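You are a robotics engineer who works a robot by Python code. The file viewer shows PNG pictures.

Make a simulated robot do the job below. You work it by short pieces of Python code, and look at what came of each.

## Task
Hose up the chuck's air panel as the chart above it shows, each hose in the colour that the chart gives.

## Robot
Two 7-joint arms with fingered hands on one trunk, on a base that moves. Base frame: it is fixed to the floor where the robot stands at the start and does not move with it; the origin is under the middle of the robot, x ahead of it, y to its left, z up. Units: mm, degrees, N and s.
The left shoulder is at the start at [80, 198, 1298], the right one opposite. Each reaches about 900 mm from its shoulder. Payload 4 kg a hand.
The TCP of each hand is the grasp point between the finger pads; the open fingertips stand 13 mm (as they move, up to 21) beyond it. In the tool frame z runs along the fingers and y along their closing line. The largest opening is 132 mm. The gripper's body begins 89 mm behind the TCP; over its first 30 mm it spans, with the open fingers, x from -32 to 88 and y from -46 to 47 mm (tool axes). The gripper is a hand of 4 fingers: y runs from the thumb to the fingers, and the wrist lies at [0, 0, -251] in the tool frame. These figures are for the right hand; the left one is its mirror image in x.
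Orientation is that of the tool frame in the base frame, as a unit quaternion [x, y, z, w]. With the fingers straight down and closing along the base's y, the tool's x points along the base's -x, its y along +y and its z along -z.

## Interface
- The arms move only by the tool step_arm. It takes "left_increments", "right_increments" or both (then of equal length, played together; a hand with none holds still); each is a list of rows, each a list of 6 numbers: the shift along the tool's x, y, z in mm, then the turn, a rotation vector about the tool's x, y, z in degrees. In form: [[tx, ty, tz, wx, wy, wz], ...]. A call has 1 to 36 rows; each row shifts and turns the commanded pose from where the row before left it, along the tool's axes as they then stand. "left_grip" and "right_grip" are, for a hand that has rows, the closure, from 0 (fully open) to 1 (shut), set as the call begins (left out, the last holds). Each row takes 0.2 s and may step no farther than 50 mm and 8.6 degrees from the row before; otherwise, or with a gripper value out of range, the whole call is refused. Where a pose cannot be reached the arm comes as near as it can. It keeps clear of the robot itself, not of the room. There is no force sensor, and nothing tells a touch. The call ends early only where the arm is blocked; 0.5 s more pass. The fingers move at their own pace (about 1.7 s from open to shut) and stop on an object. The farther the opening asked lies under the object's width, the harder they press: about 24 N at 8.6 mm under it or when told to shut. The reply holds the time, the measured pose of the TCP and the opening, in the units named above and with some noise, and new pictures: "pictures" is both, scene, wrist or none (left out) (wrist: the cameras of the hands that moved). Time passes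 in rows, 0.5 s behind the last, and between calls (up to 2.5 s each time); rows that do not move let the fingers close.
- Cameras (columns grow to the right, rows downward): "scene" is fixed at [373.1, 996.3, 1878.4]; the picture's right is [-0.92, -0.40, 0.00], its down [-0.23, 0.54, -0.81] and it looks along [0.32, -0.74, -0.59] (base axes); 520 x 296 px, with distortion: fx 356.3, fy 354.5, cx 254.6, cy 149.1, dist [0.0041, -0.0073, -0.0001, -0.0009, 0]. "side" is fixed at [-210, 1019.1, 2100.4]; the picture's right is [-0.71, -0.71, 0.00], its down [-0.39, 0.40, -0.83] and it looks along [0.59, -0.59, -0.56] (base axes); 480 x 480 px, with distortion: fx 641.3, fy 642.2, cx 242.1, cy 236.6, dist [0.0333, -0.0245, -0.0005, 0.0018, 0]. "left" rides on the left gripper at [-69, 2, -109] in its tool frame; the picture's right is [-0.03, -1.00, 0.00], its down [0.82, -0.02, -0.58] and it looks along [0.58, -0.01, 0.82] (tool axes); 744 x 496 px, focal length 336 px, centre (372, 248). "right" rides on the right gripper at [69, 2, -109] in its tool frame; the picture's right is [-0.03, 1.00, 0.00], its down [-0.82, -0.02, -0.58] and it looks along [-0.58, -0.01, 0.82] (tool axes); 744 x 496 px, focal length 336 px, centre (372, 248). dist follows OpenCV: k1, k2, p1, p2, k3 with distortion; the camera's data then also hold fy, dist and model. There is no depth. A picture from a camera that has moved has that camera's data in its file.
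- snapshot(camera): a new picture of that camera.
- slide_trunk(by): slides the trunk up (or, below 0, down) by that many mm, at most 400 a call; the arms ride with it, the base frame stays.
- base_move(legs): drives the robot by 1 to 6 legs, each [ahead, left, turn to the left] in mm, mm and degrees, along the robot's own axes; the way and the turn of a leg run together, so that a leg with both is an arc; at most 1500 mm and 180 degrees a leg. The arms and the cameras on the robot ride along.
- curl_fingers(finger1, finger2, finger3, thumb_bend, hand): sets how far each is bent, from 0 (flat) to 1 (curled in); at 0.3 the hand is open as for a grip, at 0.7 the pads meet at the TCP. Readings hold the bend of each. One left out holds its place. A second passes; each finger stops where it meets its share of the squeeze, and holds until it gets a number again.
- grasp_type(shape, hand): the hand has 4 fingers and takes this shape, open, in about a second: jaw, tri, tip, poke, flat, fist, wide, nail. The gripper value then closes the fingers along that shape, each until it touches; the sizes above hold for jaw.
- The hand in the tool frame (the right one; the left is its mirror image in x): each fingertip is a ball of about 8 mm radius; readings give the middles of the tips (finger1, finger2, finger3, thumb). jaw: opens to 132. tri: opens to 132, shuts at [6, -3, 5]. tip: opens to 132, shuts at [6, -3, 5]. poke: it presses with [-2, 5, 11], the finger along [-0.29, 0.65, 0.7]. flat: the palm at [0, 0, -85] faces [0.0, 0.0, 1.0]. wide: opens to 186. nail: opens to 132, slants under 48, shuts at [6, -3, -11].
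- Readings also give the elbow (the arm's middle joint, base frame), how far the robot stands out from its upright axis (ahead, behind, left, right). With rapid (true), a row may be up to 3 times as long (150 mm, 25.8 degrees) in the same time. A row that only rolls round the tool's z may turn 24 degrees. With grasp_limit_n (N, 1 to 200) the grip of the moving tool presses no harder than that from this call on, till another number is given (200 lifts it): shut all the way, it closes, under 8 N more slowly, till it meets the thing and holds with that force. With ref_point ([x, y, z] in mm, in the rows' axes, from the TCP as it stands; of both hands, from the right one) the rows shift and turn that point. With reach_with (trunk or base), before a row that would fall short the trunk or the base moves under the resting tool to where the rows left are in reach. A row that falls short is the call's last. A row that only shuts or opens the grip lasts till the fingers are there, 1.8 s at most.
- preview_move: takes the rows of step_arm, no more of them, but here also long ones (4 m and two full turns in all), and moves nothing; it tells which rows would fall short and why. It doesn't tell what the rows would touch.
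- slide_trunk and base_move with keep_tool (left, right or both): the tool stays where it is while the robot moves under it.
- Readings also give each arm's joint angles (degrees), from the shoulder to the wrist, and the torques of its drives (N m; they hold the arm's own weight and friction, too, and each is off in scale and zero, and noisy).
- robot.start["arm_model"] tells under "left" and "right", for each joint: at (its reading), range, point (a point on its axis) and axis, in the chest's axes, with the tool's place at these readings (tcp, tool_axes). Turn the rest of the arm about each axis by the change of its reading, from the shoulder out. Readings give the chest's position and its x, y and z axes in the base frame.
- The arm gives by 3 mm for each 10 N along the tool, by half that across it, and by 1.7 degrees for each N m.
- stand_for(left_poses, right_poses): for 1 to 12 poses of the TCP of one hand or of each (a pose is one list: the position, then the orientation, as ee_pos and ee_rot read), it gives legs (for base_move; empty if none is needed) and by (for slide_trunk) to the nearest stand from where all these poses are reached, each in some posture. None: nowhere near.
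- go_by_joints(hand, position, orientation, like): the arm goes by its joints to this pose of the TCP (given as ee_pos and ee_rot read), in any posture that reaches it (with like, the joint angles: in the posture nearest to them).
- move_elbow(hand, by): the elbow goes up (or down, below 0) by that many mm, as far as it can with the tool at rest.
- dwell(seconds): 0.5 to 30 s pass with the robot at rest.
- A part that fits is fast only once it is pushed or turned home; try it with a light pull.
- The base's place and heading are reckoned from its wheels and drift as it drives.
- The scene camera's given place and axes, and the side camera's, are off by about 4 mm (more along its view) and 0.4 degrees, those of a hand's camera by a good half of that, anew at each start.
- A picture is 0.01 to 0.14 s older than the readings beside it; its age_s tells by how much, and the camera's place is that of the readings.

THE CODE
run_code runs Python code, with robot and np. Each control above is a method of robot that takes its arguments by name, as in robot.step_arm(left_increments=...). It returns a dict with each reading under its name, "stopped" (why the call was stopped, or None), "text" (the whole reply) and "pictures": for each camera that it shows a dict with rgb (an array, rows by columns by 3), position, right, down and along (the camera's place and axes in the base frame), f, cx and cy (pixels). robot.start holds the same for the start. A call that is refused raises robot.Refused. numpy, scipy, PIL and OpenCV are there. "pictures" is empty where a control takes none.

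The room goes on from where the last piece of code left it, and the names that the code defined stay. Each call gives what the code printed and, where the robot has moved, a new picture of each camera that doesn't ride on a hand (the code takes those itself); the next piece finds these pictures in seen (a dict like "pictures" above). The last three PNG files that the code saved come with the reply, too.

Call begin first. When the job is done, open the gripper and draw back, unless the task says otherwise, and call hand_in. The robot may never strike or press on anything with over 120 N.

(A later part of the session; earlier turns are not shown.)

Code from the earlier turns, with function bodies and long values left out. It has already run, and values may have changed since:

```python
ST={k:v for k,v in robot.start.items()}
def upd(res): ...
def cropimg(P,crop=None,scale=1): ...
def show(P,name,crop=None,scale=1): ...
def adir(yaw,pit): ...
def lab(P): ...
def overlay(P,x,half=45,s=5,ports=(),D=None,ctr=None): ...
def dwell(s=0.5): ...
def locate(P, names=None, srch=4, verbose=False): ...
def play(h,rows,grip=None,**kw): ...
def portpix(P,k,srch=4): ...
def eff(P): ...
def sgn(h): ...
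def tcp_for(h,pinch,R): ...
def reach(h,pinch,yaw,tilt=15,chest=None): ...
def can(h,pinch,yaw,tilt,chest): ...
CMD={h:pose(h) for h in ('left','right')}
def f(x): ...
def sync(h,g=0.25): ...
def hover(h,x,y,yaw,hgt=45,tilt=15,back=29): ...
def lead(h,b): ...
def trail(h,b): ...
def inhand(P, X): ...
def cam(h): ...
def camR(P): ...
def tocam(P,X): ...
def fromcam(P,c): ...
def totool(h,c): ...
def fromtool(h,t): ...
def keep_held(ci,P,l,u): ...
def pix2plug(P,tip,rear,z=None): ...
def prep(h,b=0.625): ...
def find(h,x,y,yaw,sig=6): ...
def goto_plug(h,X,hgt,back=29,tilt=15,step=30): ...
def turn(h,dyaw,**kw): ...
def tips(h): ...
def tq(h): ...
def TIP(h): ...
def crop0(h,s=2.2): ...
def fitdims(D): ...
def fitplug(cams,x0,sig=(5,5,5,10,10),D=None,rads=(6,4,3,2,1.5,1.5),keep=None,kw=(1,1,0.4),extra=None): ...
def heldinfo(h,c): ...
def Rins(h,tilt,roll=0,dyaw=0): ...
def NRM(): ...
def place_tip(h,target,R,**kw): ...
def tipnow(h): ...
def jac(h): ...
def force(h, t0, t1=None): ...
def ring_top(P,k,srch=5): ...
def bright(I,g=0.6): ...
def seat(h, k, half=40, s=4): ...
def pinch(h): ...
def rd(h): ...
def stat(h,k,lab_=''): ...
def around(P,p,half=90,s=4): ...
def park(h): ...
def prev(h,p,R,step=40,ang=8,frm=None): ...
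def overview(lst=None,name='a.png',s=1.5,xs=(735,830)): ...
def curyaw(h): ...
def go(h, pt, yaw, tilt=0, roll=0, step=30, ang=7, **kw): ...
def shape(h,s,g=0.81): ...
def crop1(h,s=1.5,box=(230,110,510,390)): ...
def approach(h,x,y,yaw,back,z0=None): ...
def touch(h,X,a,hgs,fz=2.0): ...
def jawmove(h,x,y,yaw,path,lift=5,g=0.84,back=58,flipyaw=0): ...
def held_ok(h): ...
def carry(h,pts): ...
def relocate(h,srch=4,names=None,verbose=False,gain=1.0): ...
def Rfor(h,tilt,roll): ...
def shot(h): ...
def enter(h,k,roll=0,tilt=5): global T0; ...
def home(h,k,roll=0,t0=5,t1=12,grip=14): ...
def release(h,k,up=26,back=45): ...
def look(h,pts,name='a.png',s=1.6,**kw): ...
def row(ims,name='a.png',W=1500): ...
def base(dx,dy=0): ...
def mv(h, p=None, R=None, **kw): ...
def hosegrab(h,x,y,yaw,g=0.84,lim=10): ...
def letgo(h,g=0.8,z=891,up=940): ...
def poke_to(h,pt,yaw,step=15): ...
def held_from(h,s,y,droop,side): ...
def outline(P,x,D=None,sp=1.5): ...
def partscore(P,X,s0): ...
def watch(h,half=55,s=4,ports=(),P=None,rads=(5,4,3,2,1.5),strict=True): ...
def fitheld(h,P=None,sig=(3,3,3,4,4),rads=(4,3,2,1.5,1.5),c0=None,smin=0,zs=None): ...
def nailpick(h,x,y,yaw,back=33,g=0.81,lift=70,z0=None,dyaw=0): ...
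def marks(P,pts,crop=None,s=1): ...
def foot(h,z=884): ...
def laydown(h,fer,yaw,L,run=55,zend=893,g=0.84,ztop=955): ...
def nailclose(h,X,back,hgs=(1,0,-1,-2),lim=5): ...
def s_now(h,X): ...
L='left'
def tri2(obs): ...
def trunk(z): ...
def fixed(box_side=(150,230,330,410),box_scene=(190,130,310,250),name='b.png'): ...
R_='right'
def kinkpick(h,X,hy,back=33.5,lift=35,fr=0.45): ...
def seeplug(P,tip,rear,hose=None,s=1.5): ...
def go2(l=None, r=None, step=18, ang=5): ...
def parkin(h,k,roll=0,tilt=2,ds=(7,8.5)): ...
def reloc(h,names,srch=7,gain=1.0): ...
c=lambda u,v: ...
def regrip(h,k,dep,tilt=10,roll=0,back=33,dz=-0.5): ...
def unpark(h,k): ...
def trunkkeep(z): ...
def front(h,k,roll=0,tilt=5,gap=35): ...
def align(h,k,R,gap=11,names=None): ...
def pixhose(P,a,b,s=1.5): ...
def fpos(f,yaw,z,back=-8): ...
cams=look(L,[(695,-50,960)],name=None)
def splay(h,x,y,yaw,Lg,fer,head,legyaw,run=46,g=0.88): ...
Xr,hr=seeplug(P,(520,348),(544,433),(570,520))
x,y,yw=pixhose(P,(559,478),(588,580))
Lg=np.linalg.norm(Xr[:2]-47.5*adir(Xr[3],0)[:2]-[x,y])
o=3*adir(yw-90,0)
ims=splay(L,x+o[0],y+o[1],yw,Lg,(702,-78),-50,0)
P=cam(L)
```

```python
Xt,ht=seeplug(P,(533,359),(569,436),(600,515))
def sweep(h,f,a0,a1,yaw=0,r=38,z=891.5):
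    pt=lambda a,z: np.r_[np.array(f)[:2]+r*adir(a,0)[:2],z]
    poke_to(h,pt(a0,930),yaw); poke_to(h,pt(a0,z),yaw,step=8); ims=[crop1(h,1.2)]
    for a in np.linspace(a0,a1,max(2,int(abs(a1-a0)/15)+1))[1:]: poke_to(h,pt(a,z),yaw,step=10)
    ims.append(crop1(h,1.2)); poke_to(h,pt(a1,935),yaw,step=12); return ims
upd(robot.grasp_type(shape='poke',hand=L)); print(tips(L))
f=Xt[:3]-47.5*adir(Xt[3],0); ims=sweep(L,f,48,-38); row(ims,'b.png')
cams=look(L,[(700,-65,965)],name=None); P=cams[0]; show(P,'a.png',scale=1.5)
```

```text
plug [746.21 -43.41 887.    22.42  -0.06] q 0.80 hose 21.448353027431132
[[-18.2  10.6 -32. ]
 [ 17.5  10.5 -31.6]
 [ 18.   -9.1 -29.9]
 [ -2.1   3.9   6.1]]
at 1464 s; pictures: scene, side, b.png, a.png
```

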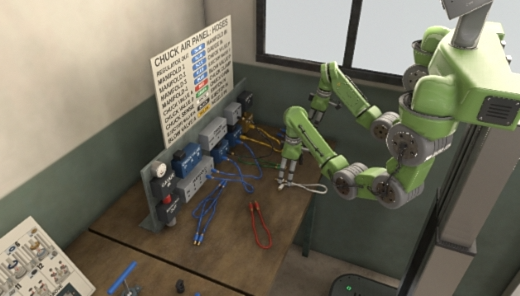

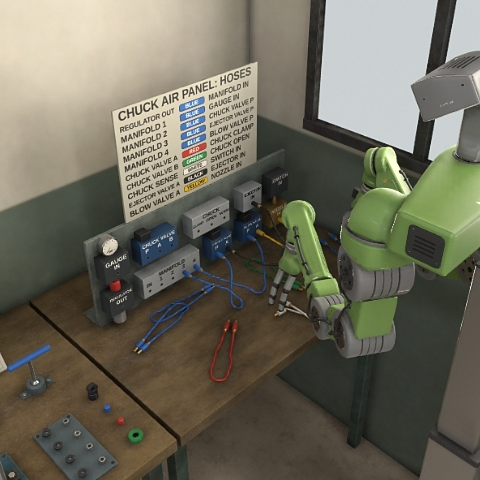

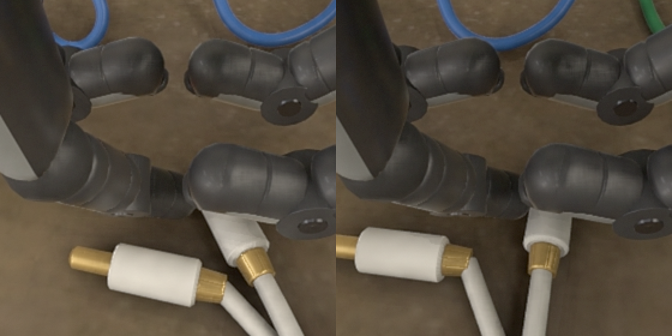

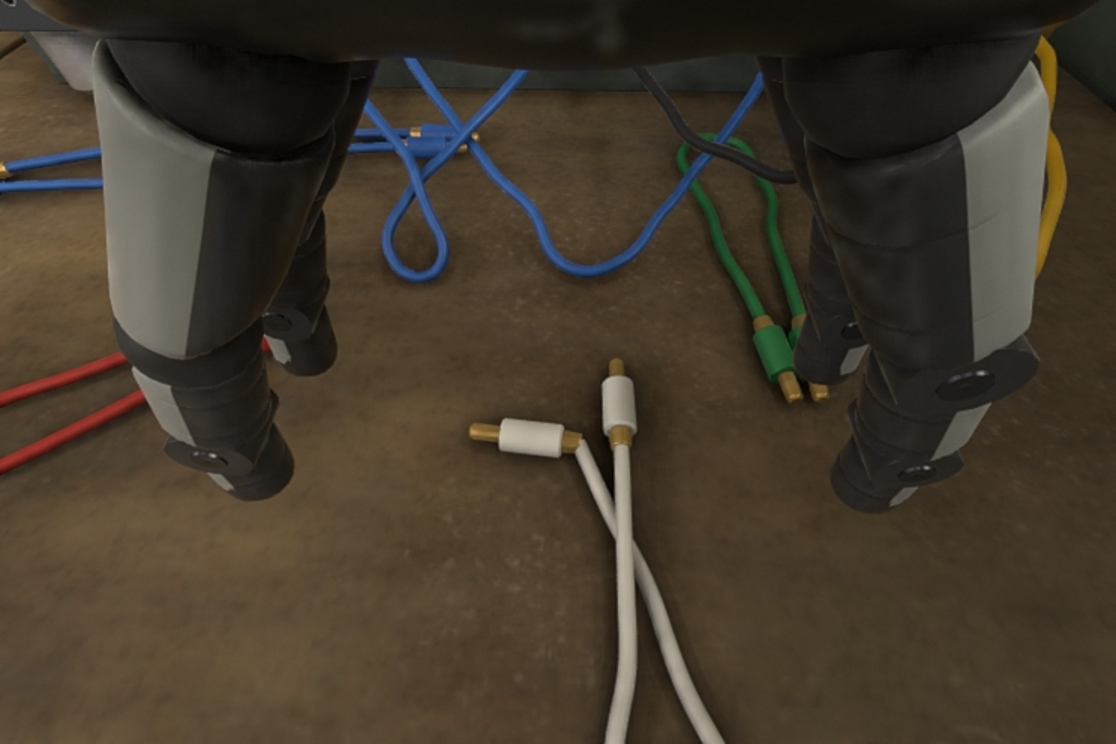

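```python
Xt,ht=seeplug(P,(616,363),(622,445),(623,520)); Xb,hb=seeplug(P,(472,432),(582,442),(605,505))
go(L,[700,-40,985],60,step=30,ang=8); shape(L,'nail',0.81)
P,X,a=approach(L,Xb[0],Xb[1],Xb[3],-12); ims=[crop1(L,1.2)]
nailclose(L,X,-12); ims.append(crop1(L,1.2)); mv(L,CMD[L][0]+[0,0,5],step=5)
go(L,fpos((700,25),70,890,-12),70,step=10); ims.append(crop1(L,1.2)); row(ims)
go(R_,[690,-200,1020],20,step=35); P=cam(R_); show(P,'b.png',scale=1.5)
```

```text
plug [755.71 -89.28 887.     0.06  -0.05] q 0.73 hose -0.7253212222338218
plug [716.4  -25.05 887.01  83.82  -0.  ] q 0.88 hose 20.334687505645185
plug [715.12 -26.86 887.02  84.27  -0.01] q 0.82
plug [715.19 -26.56 887.02  84.01  -0.05] q 0.84
down at -2 [np.float64(-0.1), np.float64(-1.0), np.float64(-0.9), np.float64(-4.6)]
[ 11.8   6.2  -7.1 -12.5]
at 1482 s; pictures: scene, side, a.png, b.png
```

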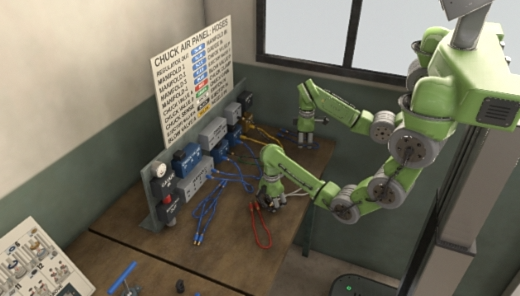

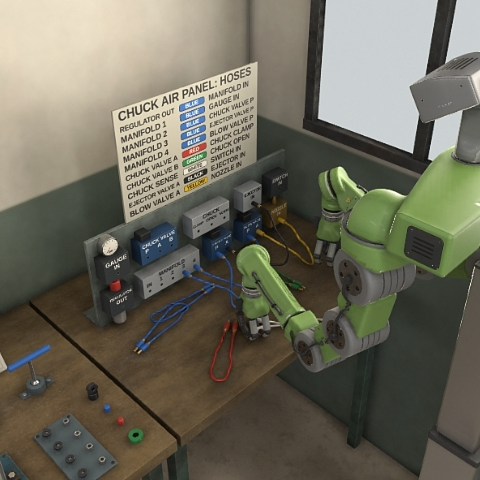

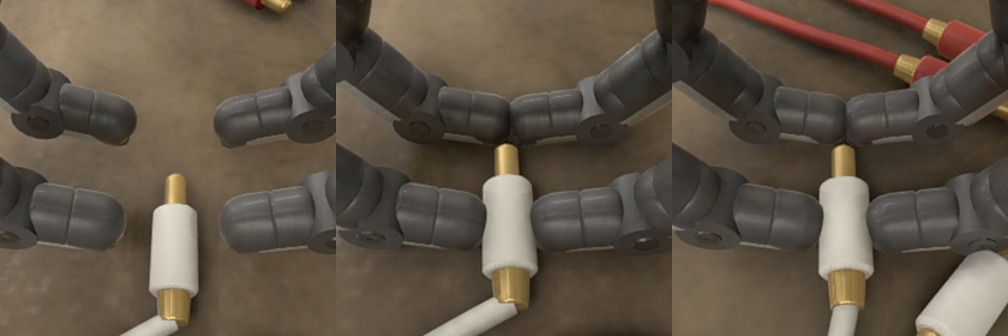

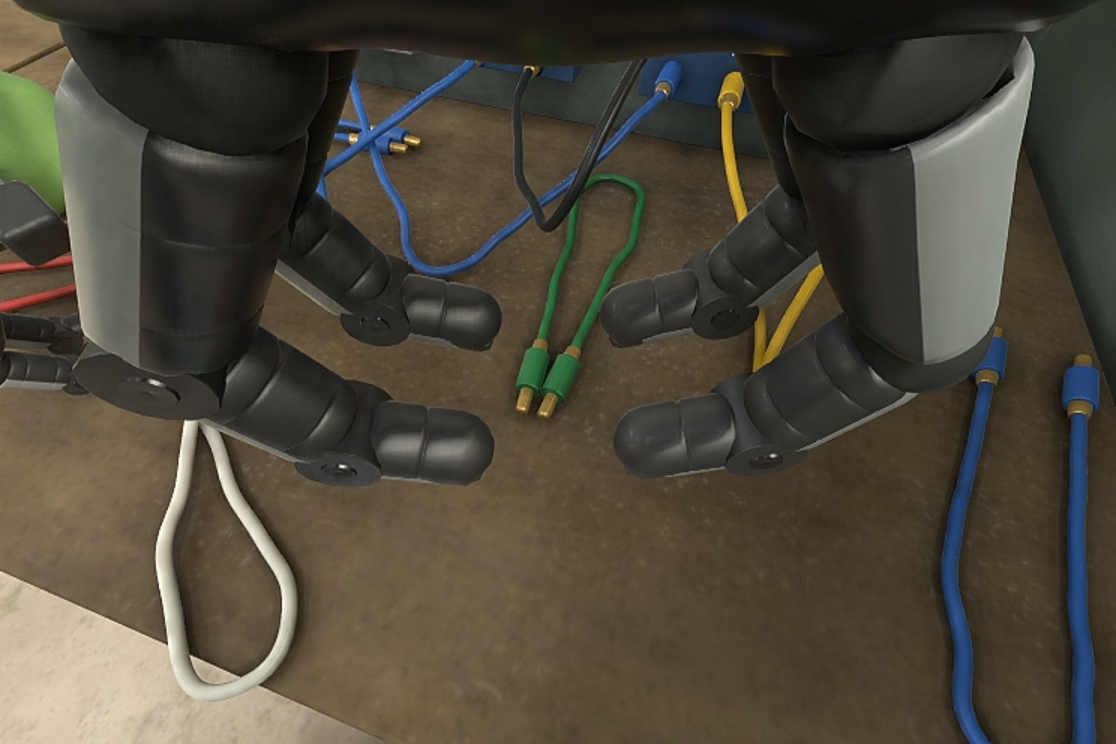

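```python
go(L,fpos((695,22),98,889,-12),98,step=8,ang=5); go(L,fpos((695,22),98,886.3,-12),98,step=4)
play(L,[[0]*6],grip=0.81,grasp_limit_n=20); go(L,fpos((695,22),98,950,-12),98,step=10)
go(L,[700,240,1010],20,step=35,ang=8)
go(R_,[690,-10,960],35,step=30); P=cam(R_); show(P,'a.png',scale=1.5)
```

```text
at 1493 s; pictures: scene, side, a.png
```

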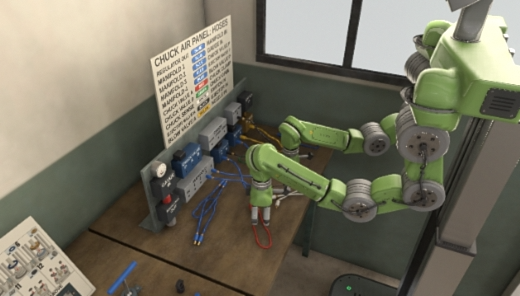

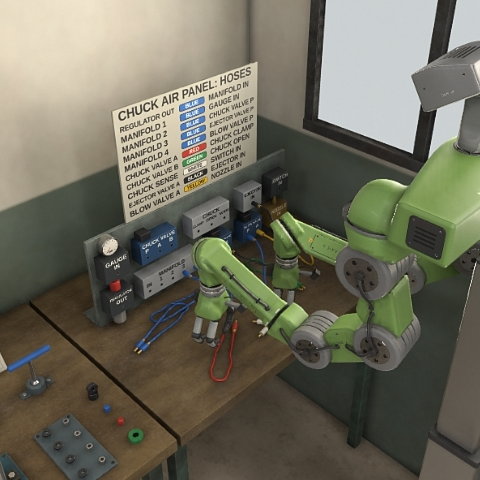

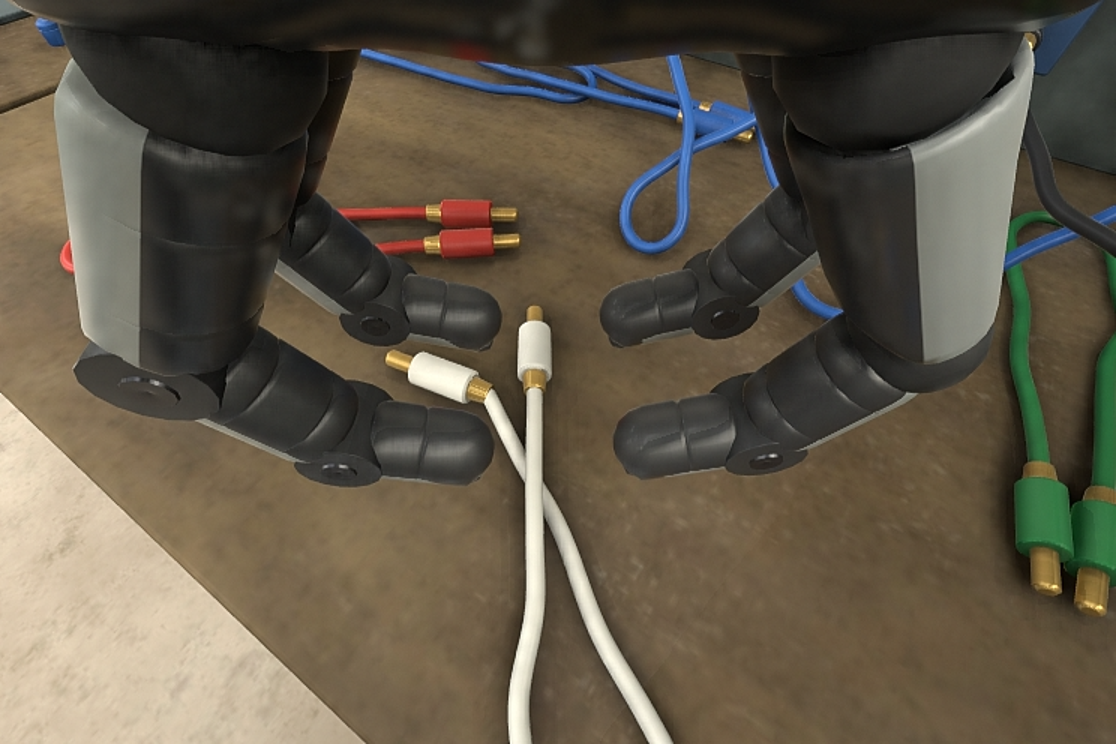

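```python
Xt,ht=seeplug(P,(535,309),(534,389),(534,470)); Xb,hb=seeplug(P,(388,357),(490,394),(518,452))
P,X,a=approach(R_,Xt[0],Xt[1],Xt[3],-13)
def pinch1(h,X,s=23,dyaw=0):
    # trailing pair on the body, s behind the tip
    c=X[:3]-s*adir(X[3],0); yw=X[3]+dyaw; X2=np.r_[c+s*adir(yw,0),yw,0]; go(h,X2[:3]+(36-s)*adir(yw,0)+[0,0,16],yw); im=crop1(h,1.2)
    nailclose(h,X2,s-36); im2=crop1(h,1.2); mv(h,CMD[h][0]+[0,0,12],step=6); return [im,im2,crop1(h,1.2)]
ims=pinch1(R_,X,23,-12)
go(R_,fpos((725,-45),-5,905,-13),-5,step=10,ang=5); go(R_,fpos((722,-72),-30,900,-13),-30,step=10,ang=5); ims.append(crop1(R_,1.2)); row(ims,'b.png')
S,C=fixed((190,230,370,410),(220,130,340,250),name='c.png')
go(L,[690,110,1000],-50,step=35,ang=8); P=cam(L); show(P,'a.png',scale=1.5)
```

```text
plug [744.24  35.44 887.    34.79  -0.07] q 0.76 hose 34.864663107803
plug [687.05  70.39 887.   100.21   0.  ] q 0.88 hose 60.37990830445528
plug [744.36  34.69 887.    34.58  -0.1 ] q 0.76
plug [743.06  34.82 887.02  34.79  -0.3 ] q 0.78
down at -2 [np.float64(0.8), np.float64(-0.9), np.float64(-2.7), np.float64(-3.5)]
[ 13.7   5.2  -6.7 -12.9]
at 1509 s; pictures: scene, side, b.png, c.png, a.png
```

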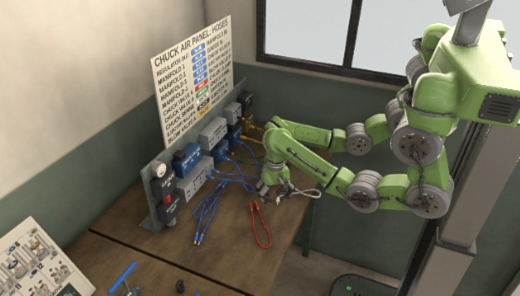

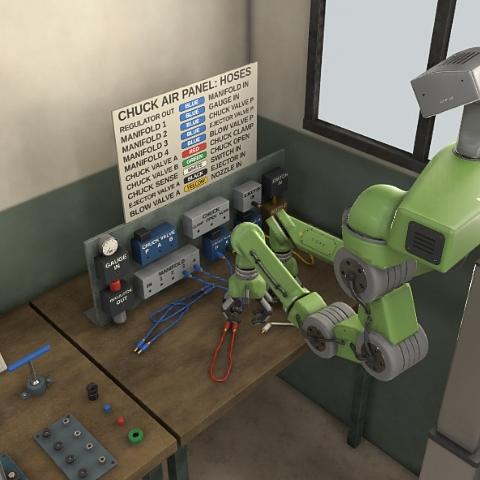

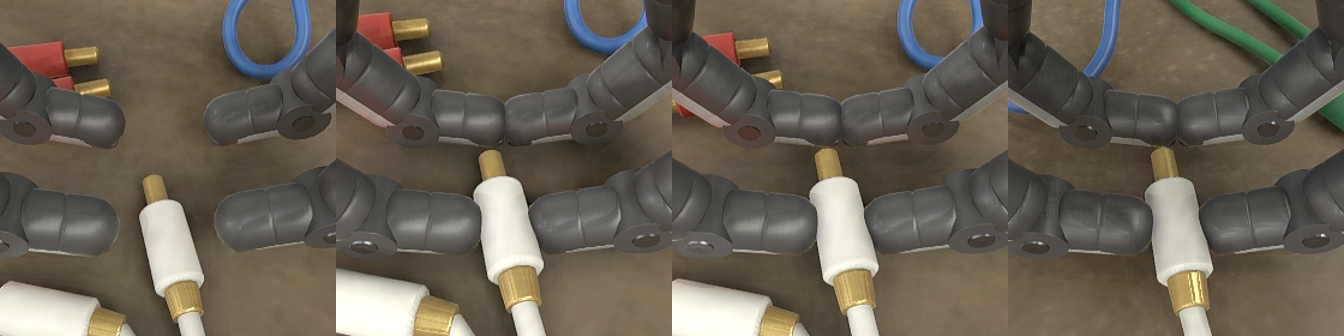

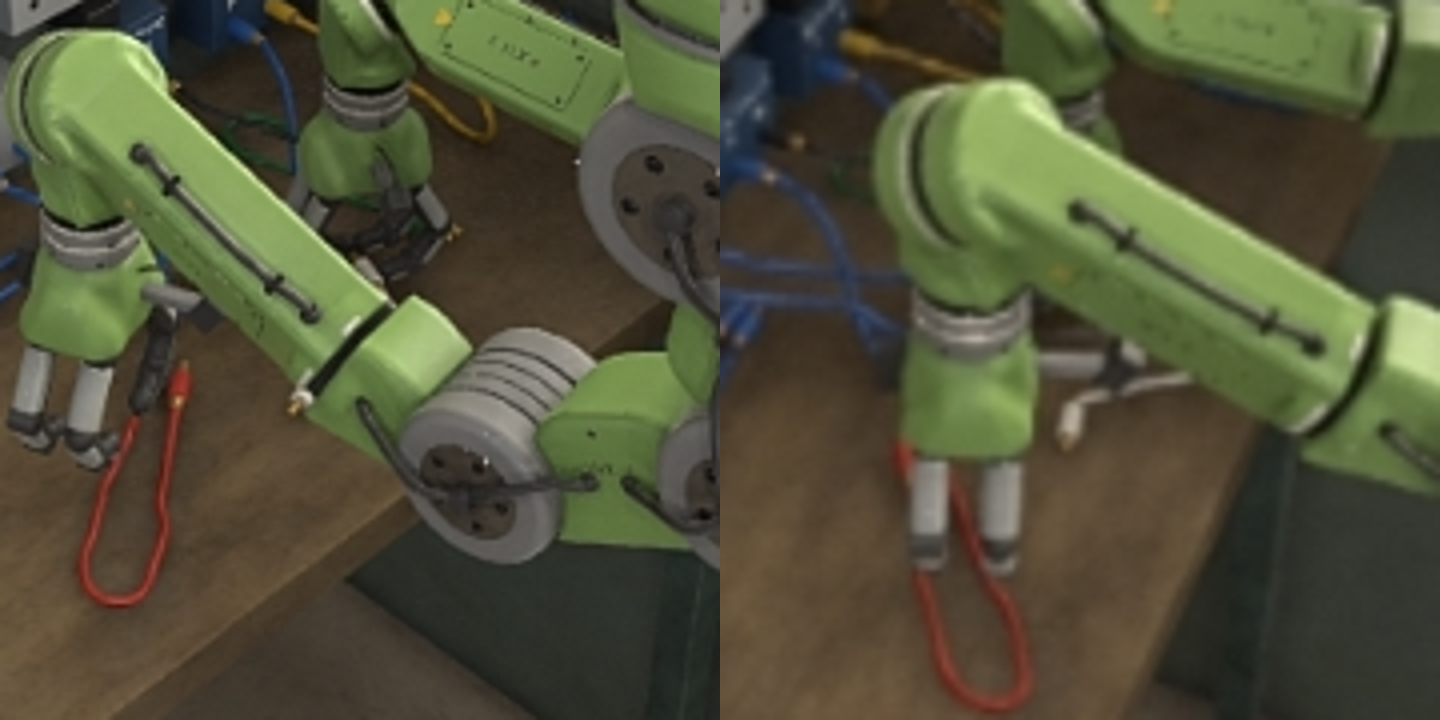

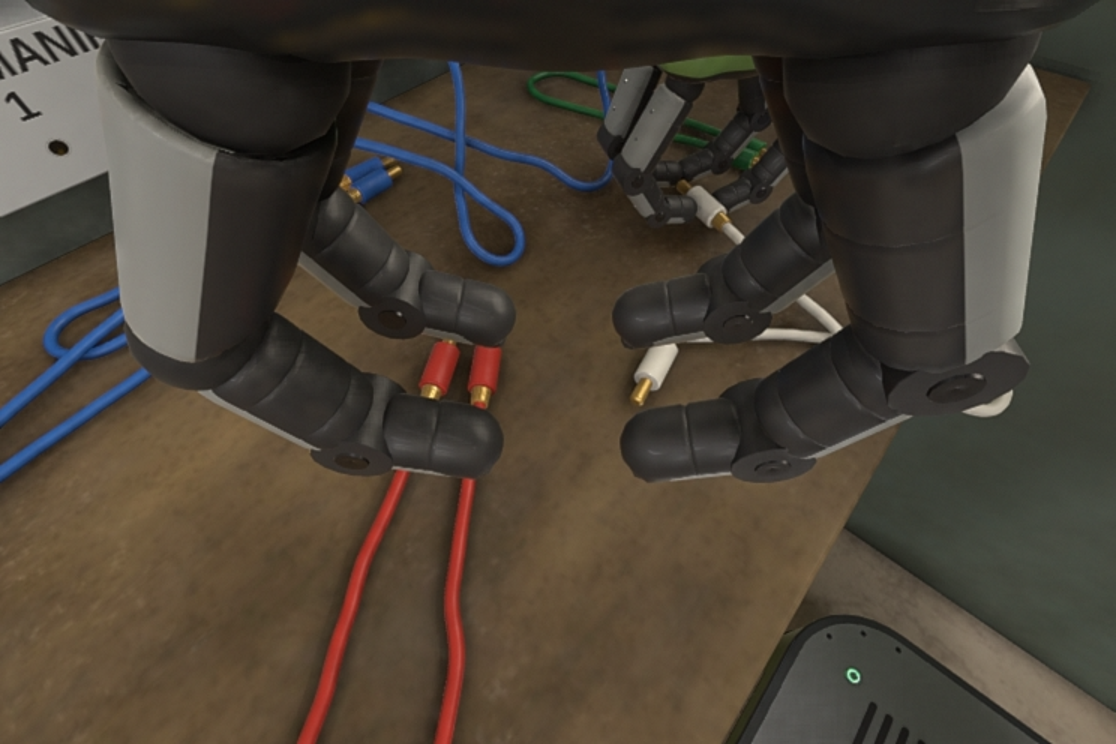

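```python
go(L,[700,220,1010],20,step=35,ang=8)
go(R_,fpos((718,-70),-52,893,-13),-52,step=8,ang=5); go(R_,fpos((718,-70),-52,886.3,-13),-52,step=4)
play(R_,[[0]*6],grip=0.81,grasp_limit_n=20); go(R_,fpos((718,-70),-52,920,-13),-52,step=10)
go(R_,[722,-70,945],-25,step=20); play(R_,[[0]*6],grip=0.69); P=cam(R_); show(P,'a.png',scale=1.5)
```

```text
at 1519 s; pictures: scene, side, a.png
```

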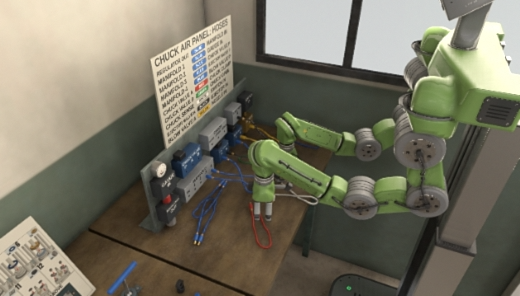

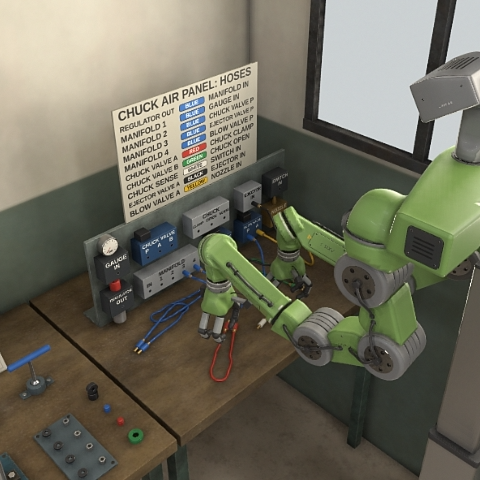

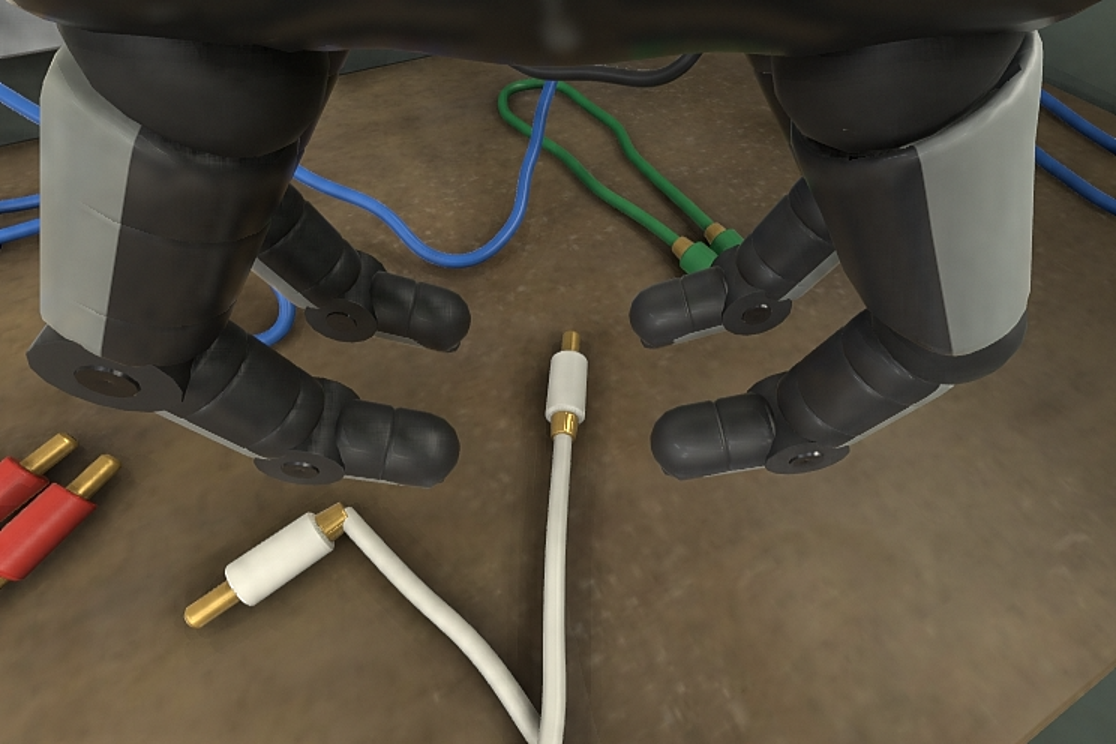

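```python
Xt,ht=seeplug(P,(571,334),(563,434),(558,520)); Xb,hb=seeplug(P,(188,622),(347,514),(410,585))
ims=nailpick(R_,Xt[0],Xt[1],Xt[3],back=34,lift=35); row(ims,'b.png')
go(R_,[722,-170,935],-25,roll=15,step=10,ang=5); held_ok(R_)
go(L,[690,45,955],60,step=30,ang=8); play(L,[[0]*6],grip=0.66); P=cam(L); show(P,'a.png',scale=1.5)
```

```text
plug [756.96 -95.46 887.   -30.96  -0.07] q 0.81 hose -29.862025498316914
plug [712.5   48.43 887.01 103.55   0.02] q 0.87 hose 21.053774295020645
plug [756.42 -96.02 887.01 -31.27  -0.09] q 0.85
plug [755.76 -95.91 887.   -31.24  -0.2 ] q 0.78
down at -1 [np.float64(-0.0), np.float64(-0.7), np.float64(-3.2)]
held q 0.85 s 34.1 y 0.1 z -11.8 droop 2.2 side 1.7
held q 0.88 s 34.0 y 0.1 z -11.8 droop 2.5 side 1.7
[  7.4  12.2 -13.1 -11.2]
at 1535 s; pictures: scene, side, b.png, a.png
```

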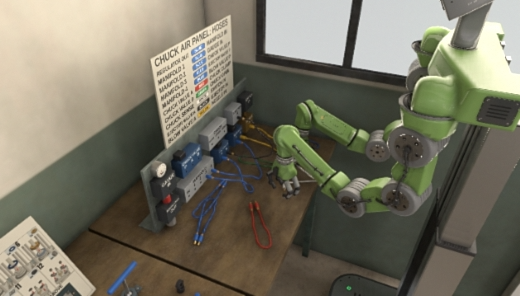

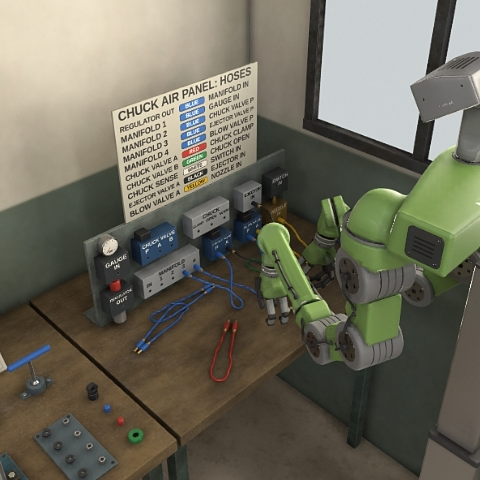

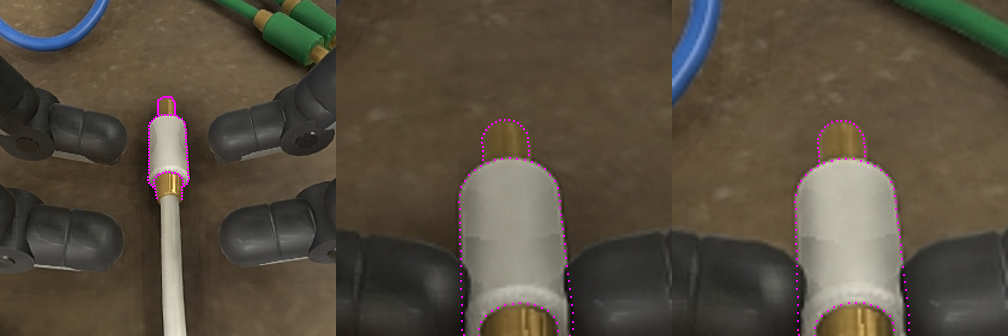

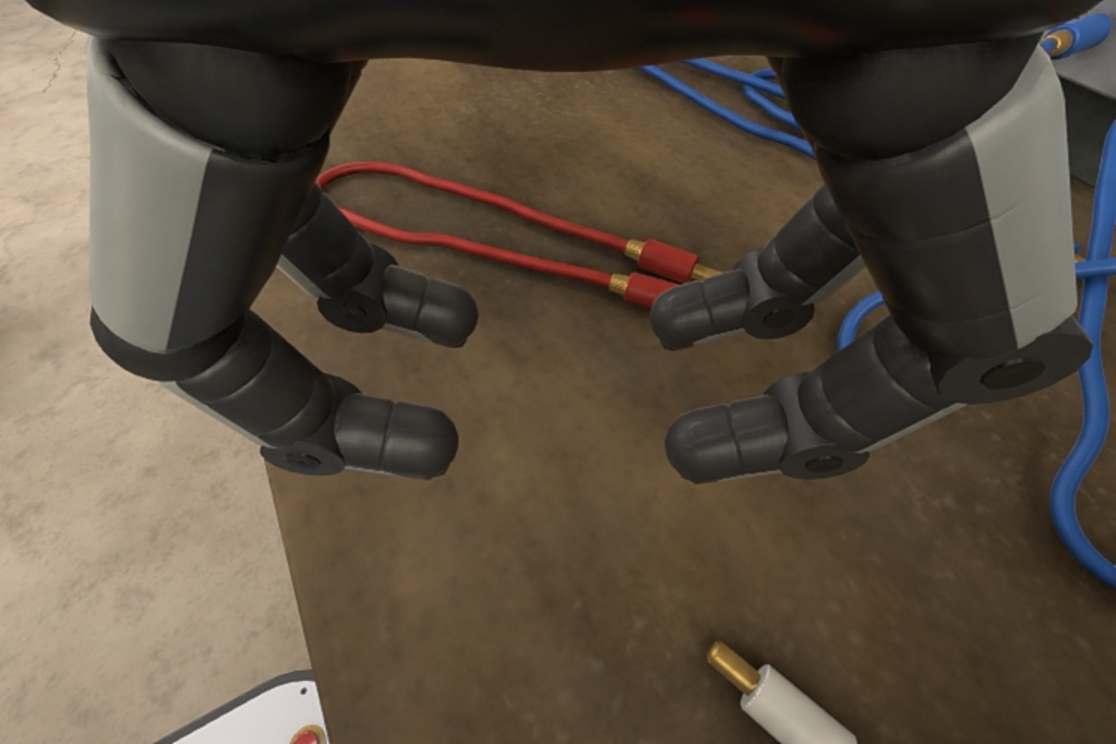

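```python
go(L,[660,30,1000],-20,step=30,ang=8); P=cam(L); go(L,[670,20,1000],-70,step=30,ang=8); P2=cam(L); row([cropimg(P,None,1.3),cropimg(P2,None,1.3)],'a.png',W=1930)
```

```text
at 1540 s; pictures: scene, side, a.png
```

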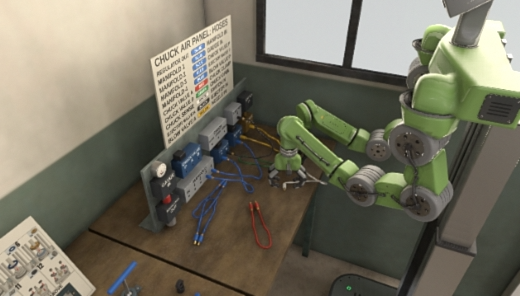

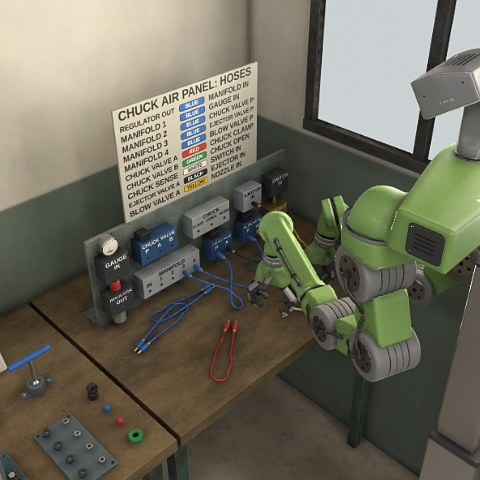

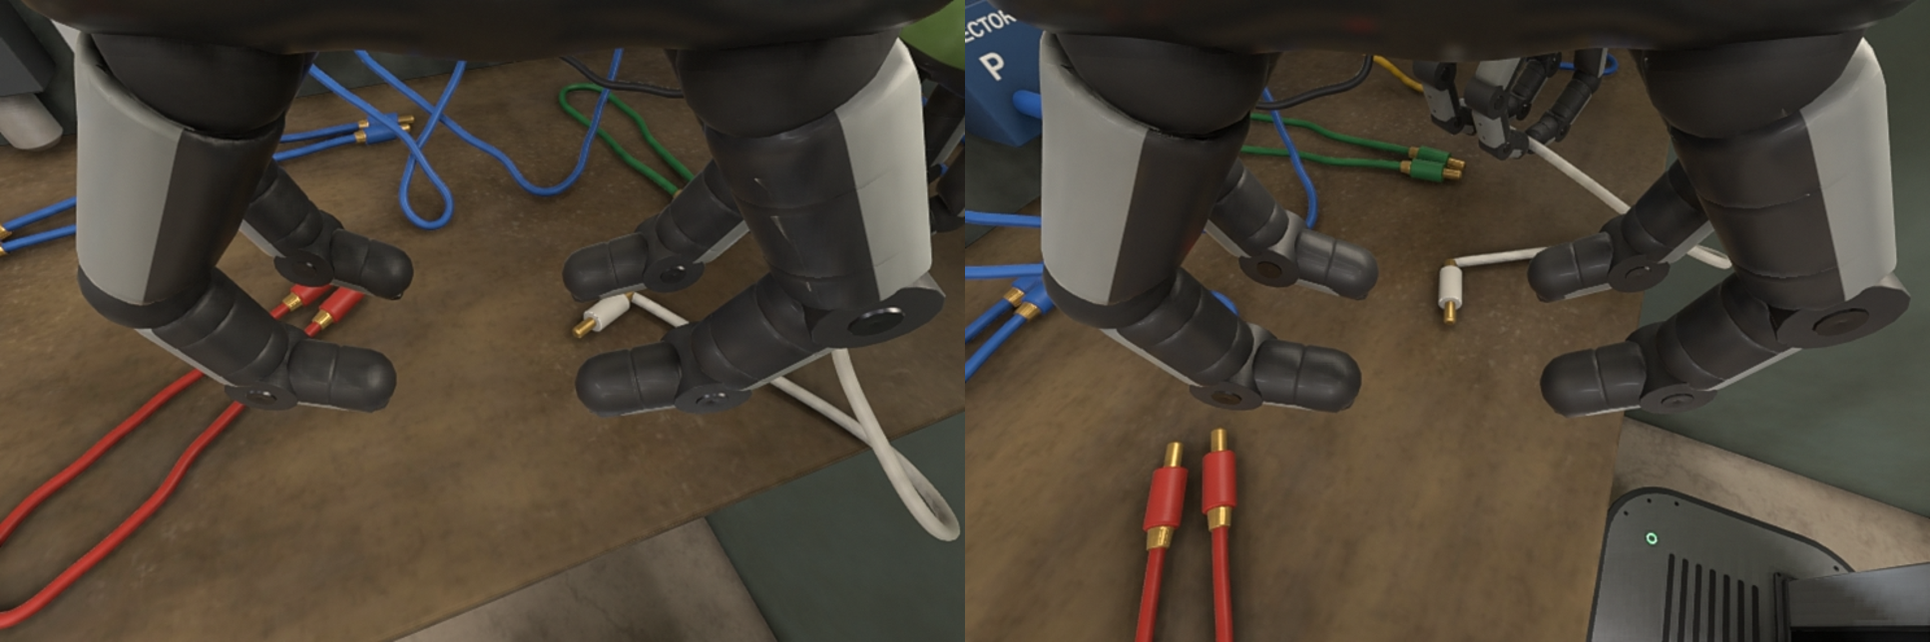

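```python
go(R_,[735,-170,935],-10,roll=38,step=8,ang=4); held_ok(R_); print(ST['right_joint angles'])
P2=cam(L); go(L,[640,-20,1000],-40,step=30,ang=8); P=cam(L); row([cropimg(P,None,1.3),cropimg(P2,None,1.3)],'a.png',W=1930); watch(R_,56,3)
```

```text
Traceback (most recent call last):
  File "code176", line 1, in <module>
    go(R_,[735,-170,935],-10,roll=38,step=8,ang=4); held_ok(R_); print(ST['right_joint angles'])
    ~~^^^^^^^^^^^^^^^^^^^^^^^^^^^^^^^^^^^^^^^^^^^^
  File "code59", line 11, in go
    mv(h,tcp_for(h,c0+(pt-c0)*f,R),R,step=step,ang=ang,**kw)
    ~~^^^^^^^^^^^^^^^^^^^^^^^^^^^^^^^^^^^^^^^^^^^^^^^^^^^^^^
  File "code72", line 16, in mv
    return mv_old(h,p,R,**kw)
  File "code58", line 7, in mv
    if 'fall short' in r_['text']: raise RuntimeError('preview: '+r_['text'].split('\n')[0]+' | to '+str(p))
                                   ^^^^^^^^^^^^^^^^^^^^^^^^^^^^^^^^^^^^^^^^^^^^^^^^^^^^^^^^^^^^^^^^^^^^^^^^^
RuntimeError: preview: right hand would fall short: row 6, 7 (row 6: joint 5 at its end (1 is at the shoulder); short by 2.0 mm and 3.0 degrees; another posture of the arm reaches the last pose; with reach_with the robot looks for a place from which the rows are in reach) | to [ 718.4  -160.51  926.73]
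at 1540 s; pictures: scene, side
```

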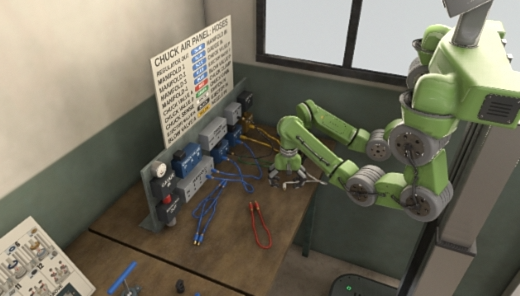

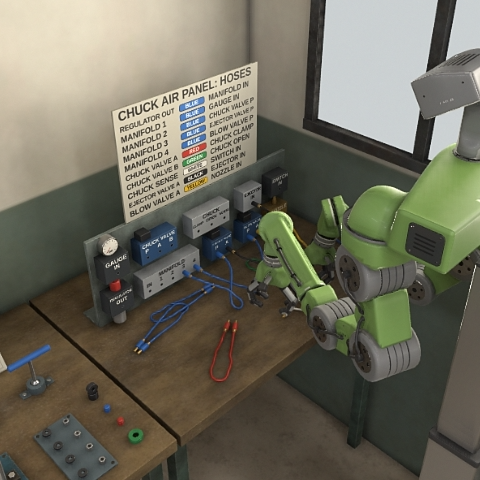

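```python
go(R_,[728,-175,935],-20,roll=25,step=8,ang=4); held_ok(R_)
play(L,[[0]*6],grip=0.81); go(L,[705,-20,950],-72,step=20); P=cam(L); show(P,'a.png',scale=1.5)
```

```text
at 1544 s; pictures: scene, side, a.png
```

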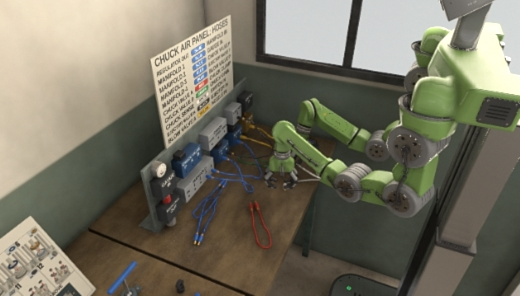

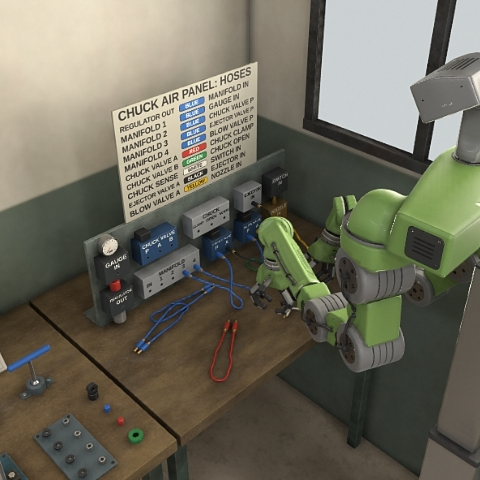

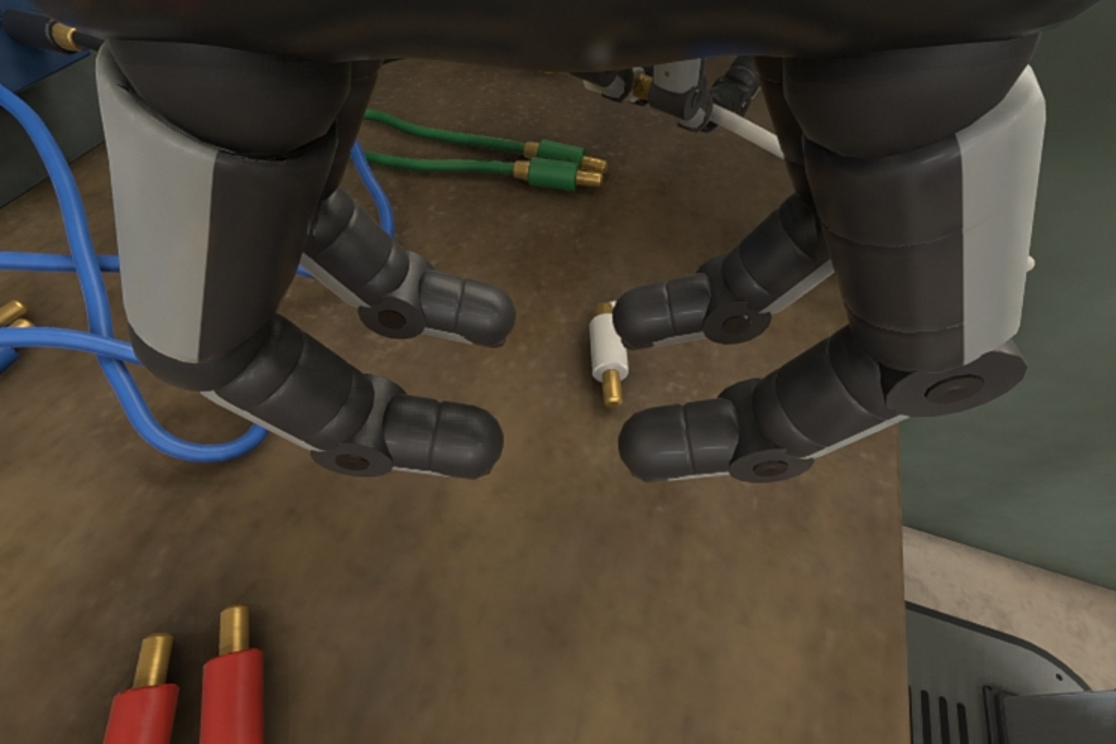

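```python
X,_=seeplug(P,(614,402),(604,303))
def pinchrev(h,X,s=25):
    yw=X[3]-180 if X[3]>0 else X[3]+180
    c=lambda X:X[:3]-s*adir(X[3],0)
    go(h,c(X)+[0,0,22],yw); P=cam(h); X,q=fitplug([P],X,sig=(3,3,0.2,5,0.5)); print(X,q); im=crop1(h,1.2)
    nailclose(h,np.r_[c(X),yw,0],0); im2=crop1(h,1.2); mv(h,CMD[h][0]+[0,0,10],step=6); return [im,im2,crop1(h,1.2)]
def rpos(f,head,z,s=25): return np.r_[np.array(f)+(47.5-s)*adir(head,0)[:2],z]
ims=pinchrev(L,X)
go(L,rpos((700,10),85,900),85-180,step=10,ang=5); go(L,rpos((700,70),75,905),75-180,step=10,ang=5); ims.append(crop1(L,1.2)); row(ims,'a.png'); print(tips(L)[:,1]); held_ok(R_)
S,C=fixed((190,230,370,410),(220,130,340,250),name='b.png'); row([cropimg(cam(L),None,1.3),cropimg(cam(R_),None,1.3)],'c.png',W=1930)
```

```text
plug [691.64 -37.99 887.   110.04  -0.01] q 0.83 hose None
[691.7  -38.34 887.03 110.19  -0.14] 0.9466980010409688
down at -1 [np.float64(-0.4), np.float64(-2.2), np.float64(-5.3)]
[  4.9  13.5 -12.8  -6.6]
[  4.9  13.5 -12.8  -6.6]
at 1555 s; pictures: scene, side, a.png, b.png, c.png
```

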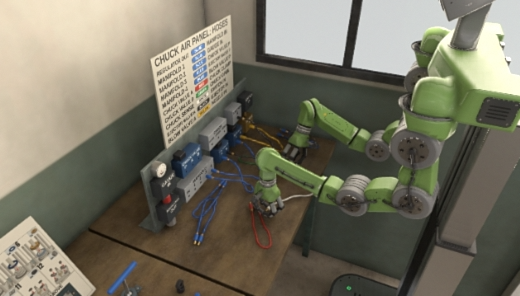

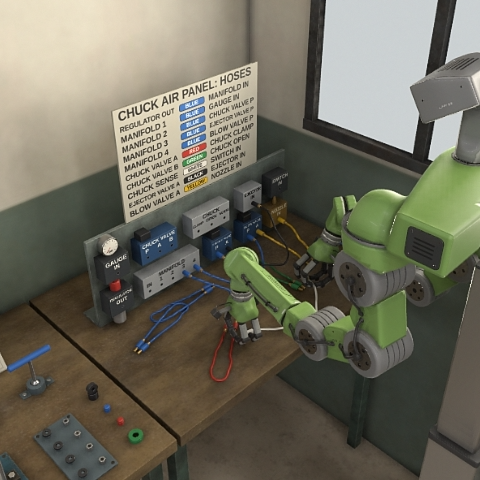

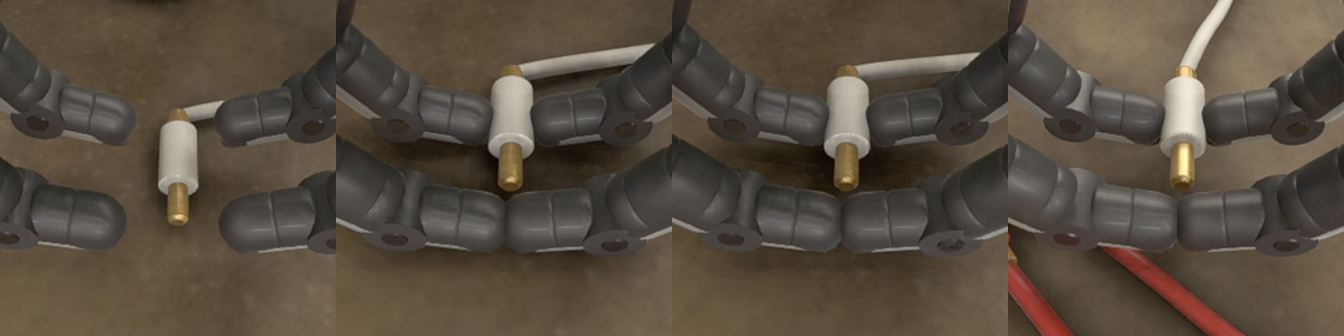

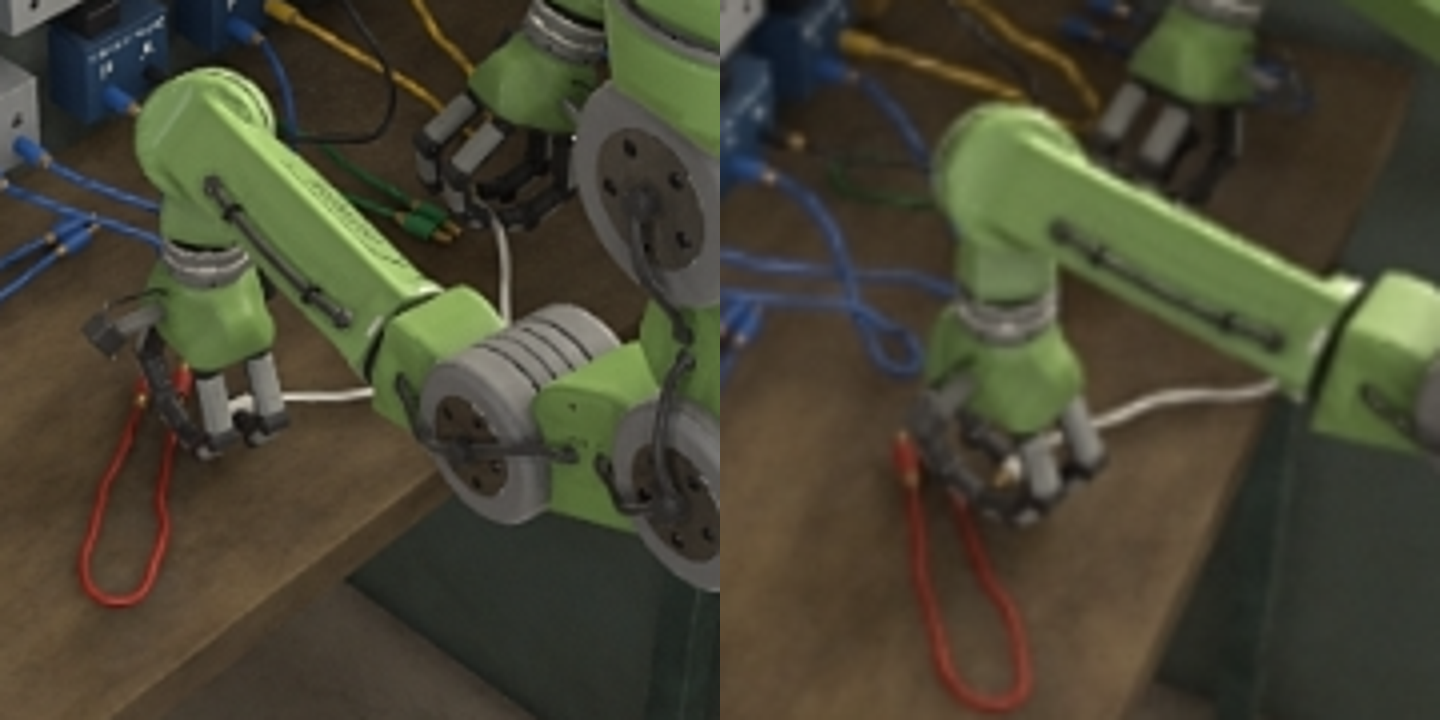

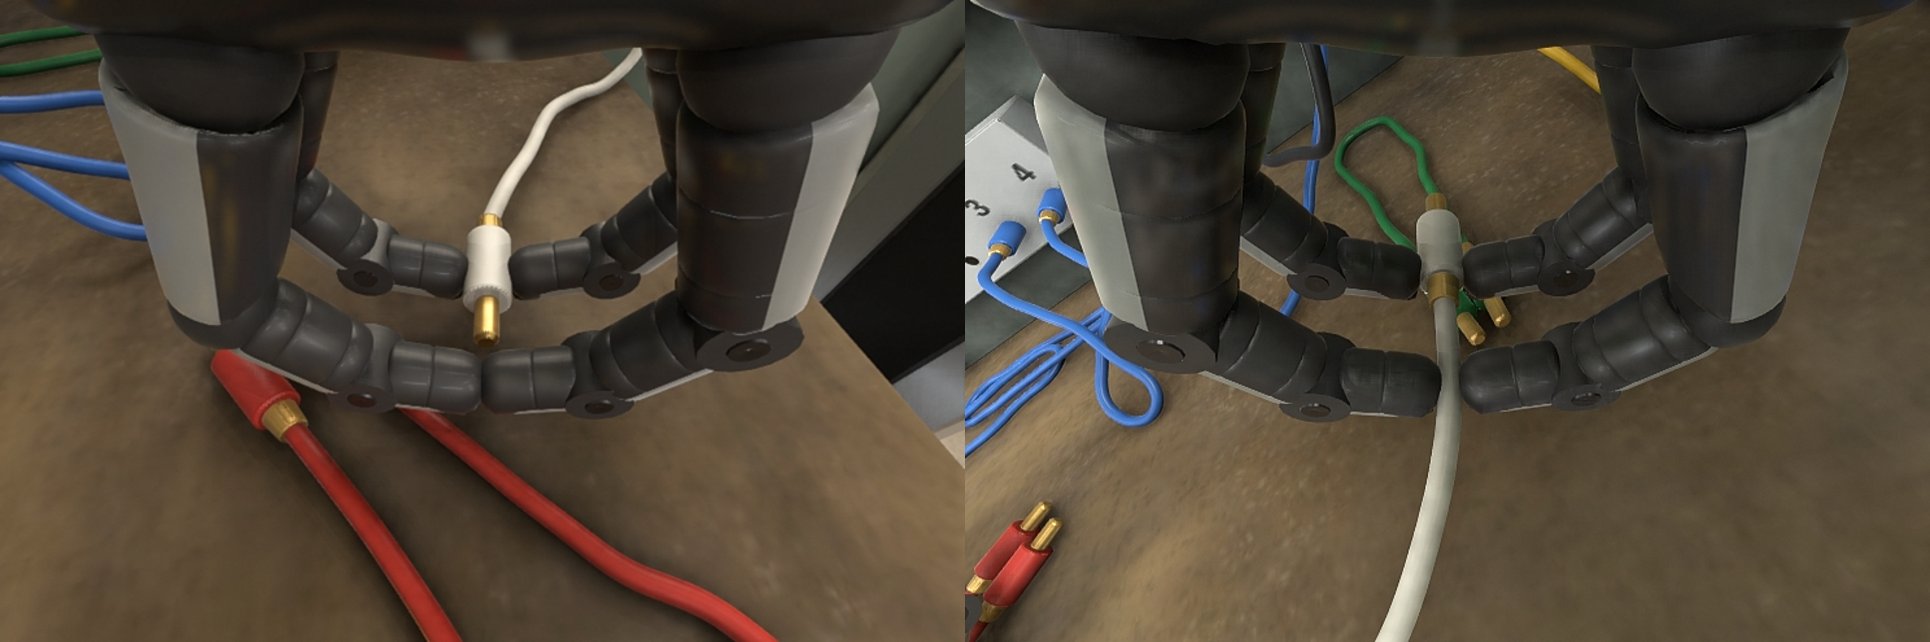

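```python
go(L,rpos((708,-8),70,895),70-180,step=10,ang=5); go(L,rpos((708,-8),70,886.8),70-180,step=4); ims=[crop1(L,1.2)]
play(L,[[0]*6],grip=0.81,grasp_limit_n=20); ims.append(crop1(L,1.2)); go(L,rpos((708,-8),70,940),70-180,step=10); row(ims,'b.png')
go(L,[705,10,960],45,step=30,ang=8); play(L,[[0]*6],grip=0.69); P=cam(L); show(P,'a.png',scale=1.5)
```

```text
at 1567 s; pictures: scene, side, b.png, a.png
```

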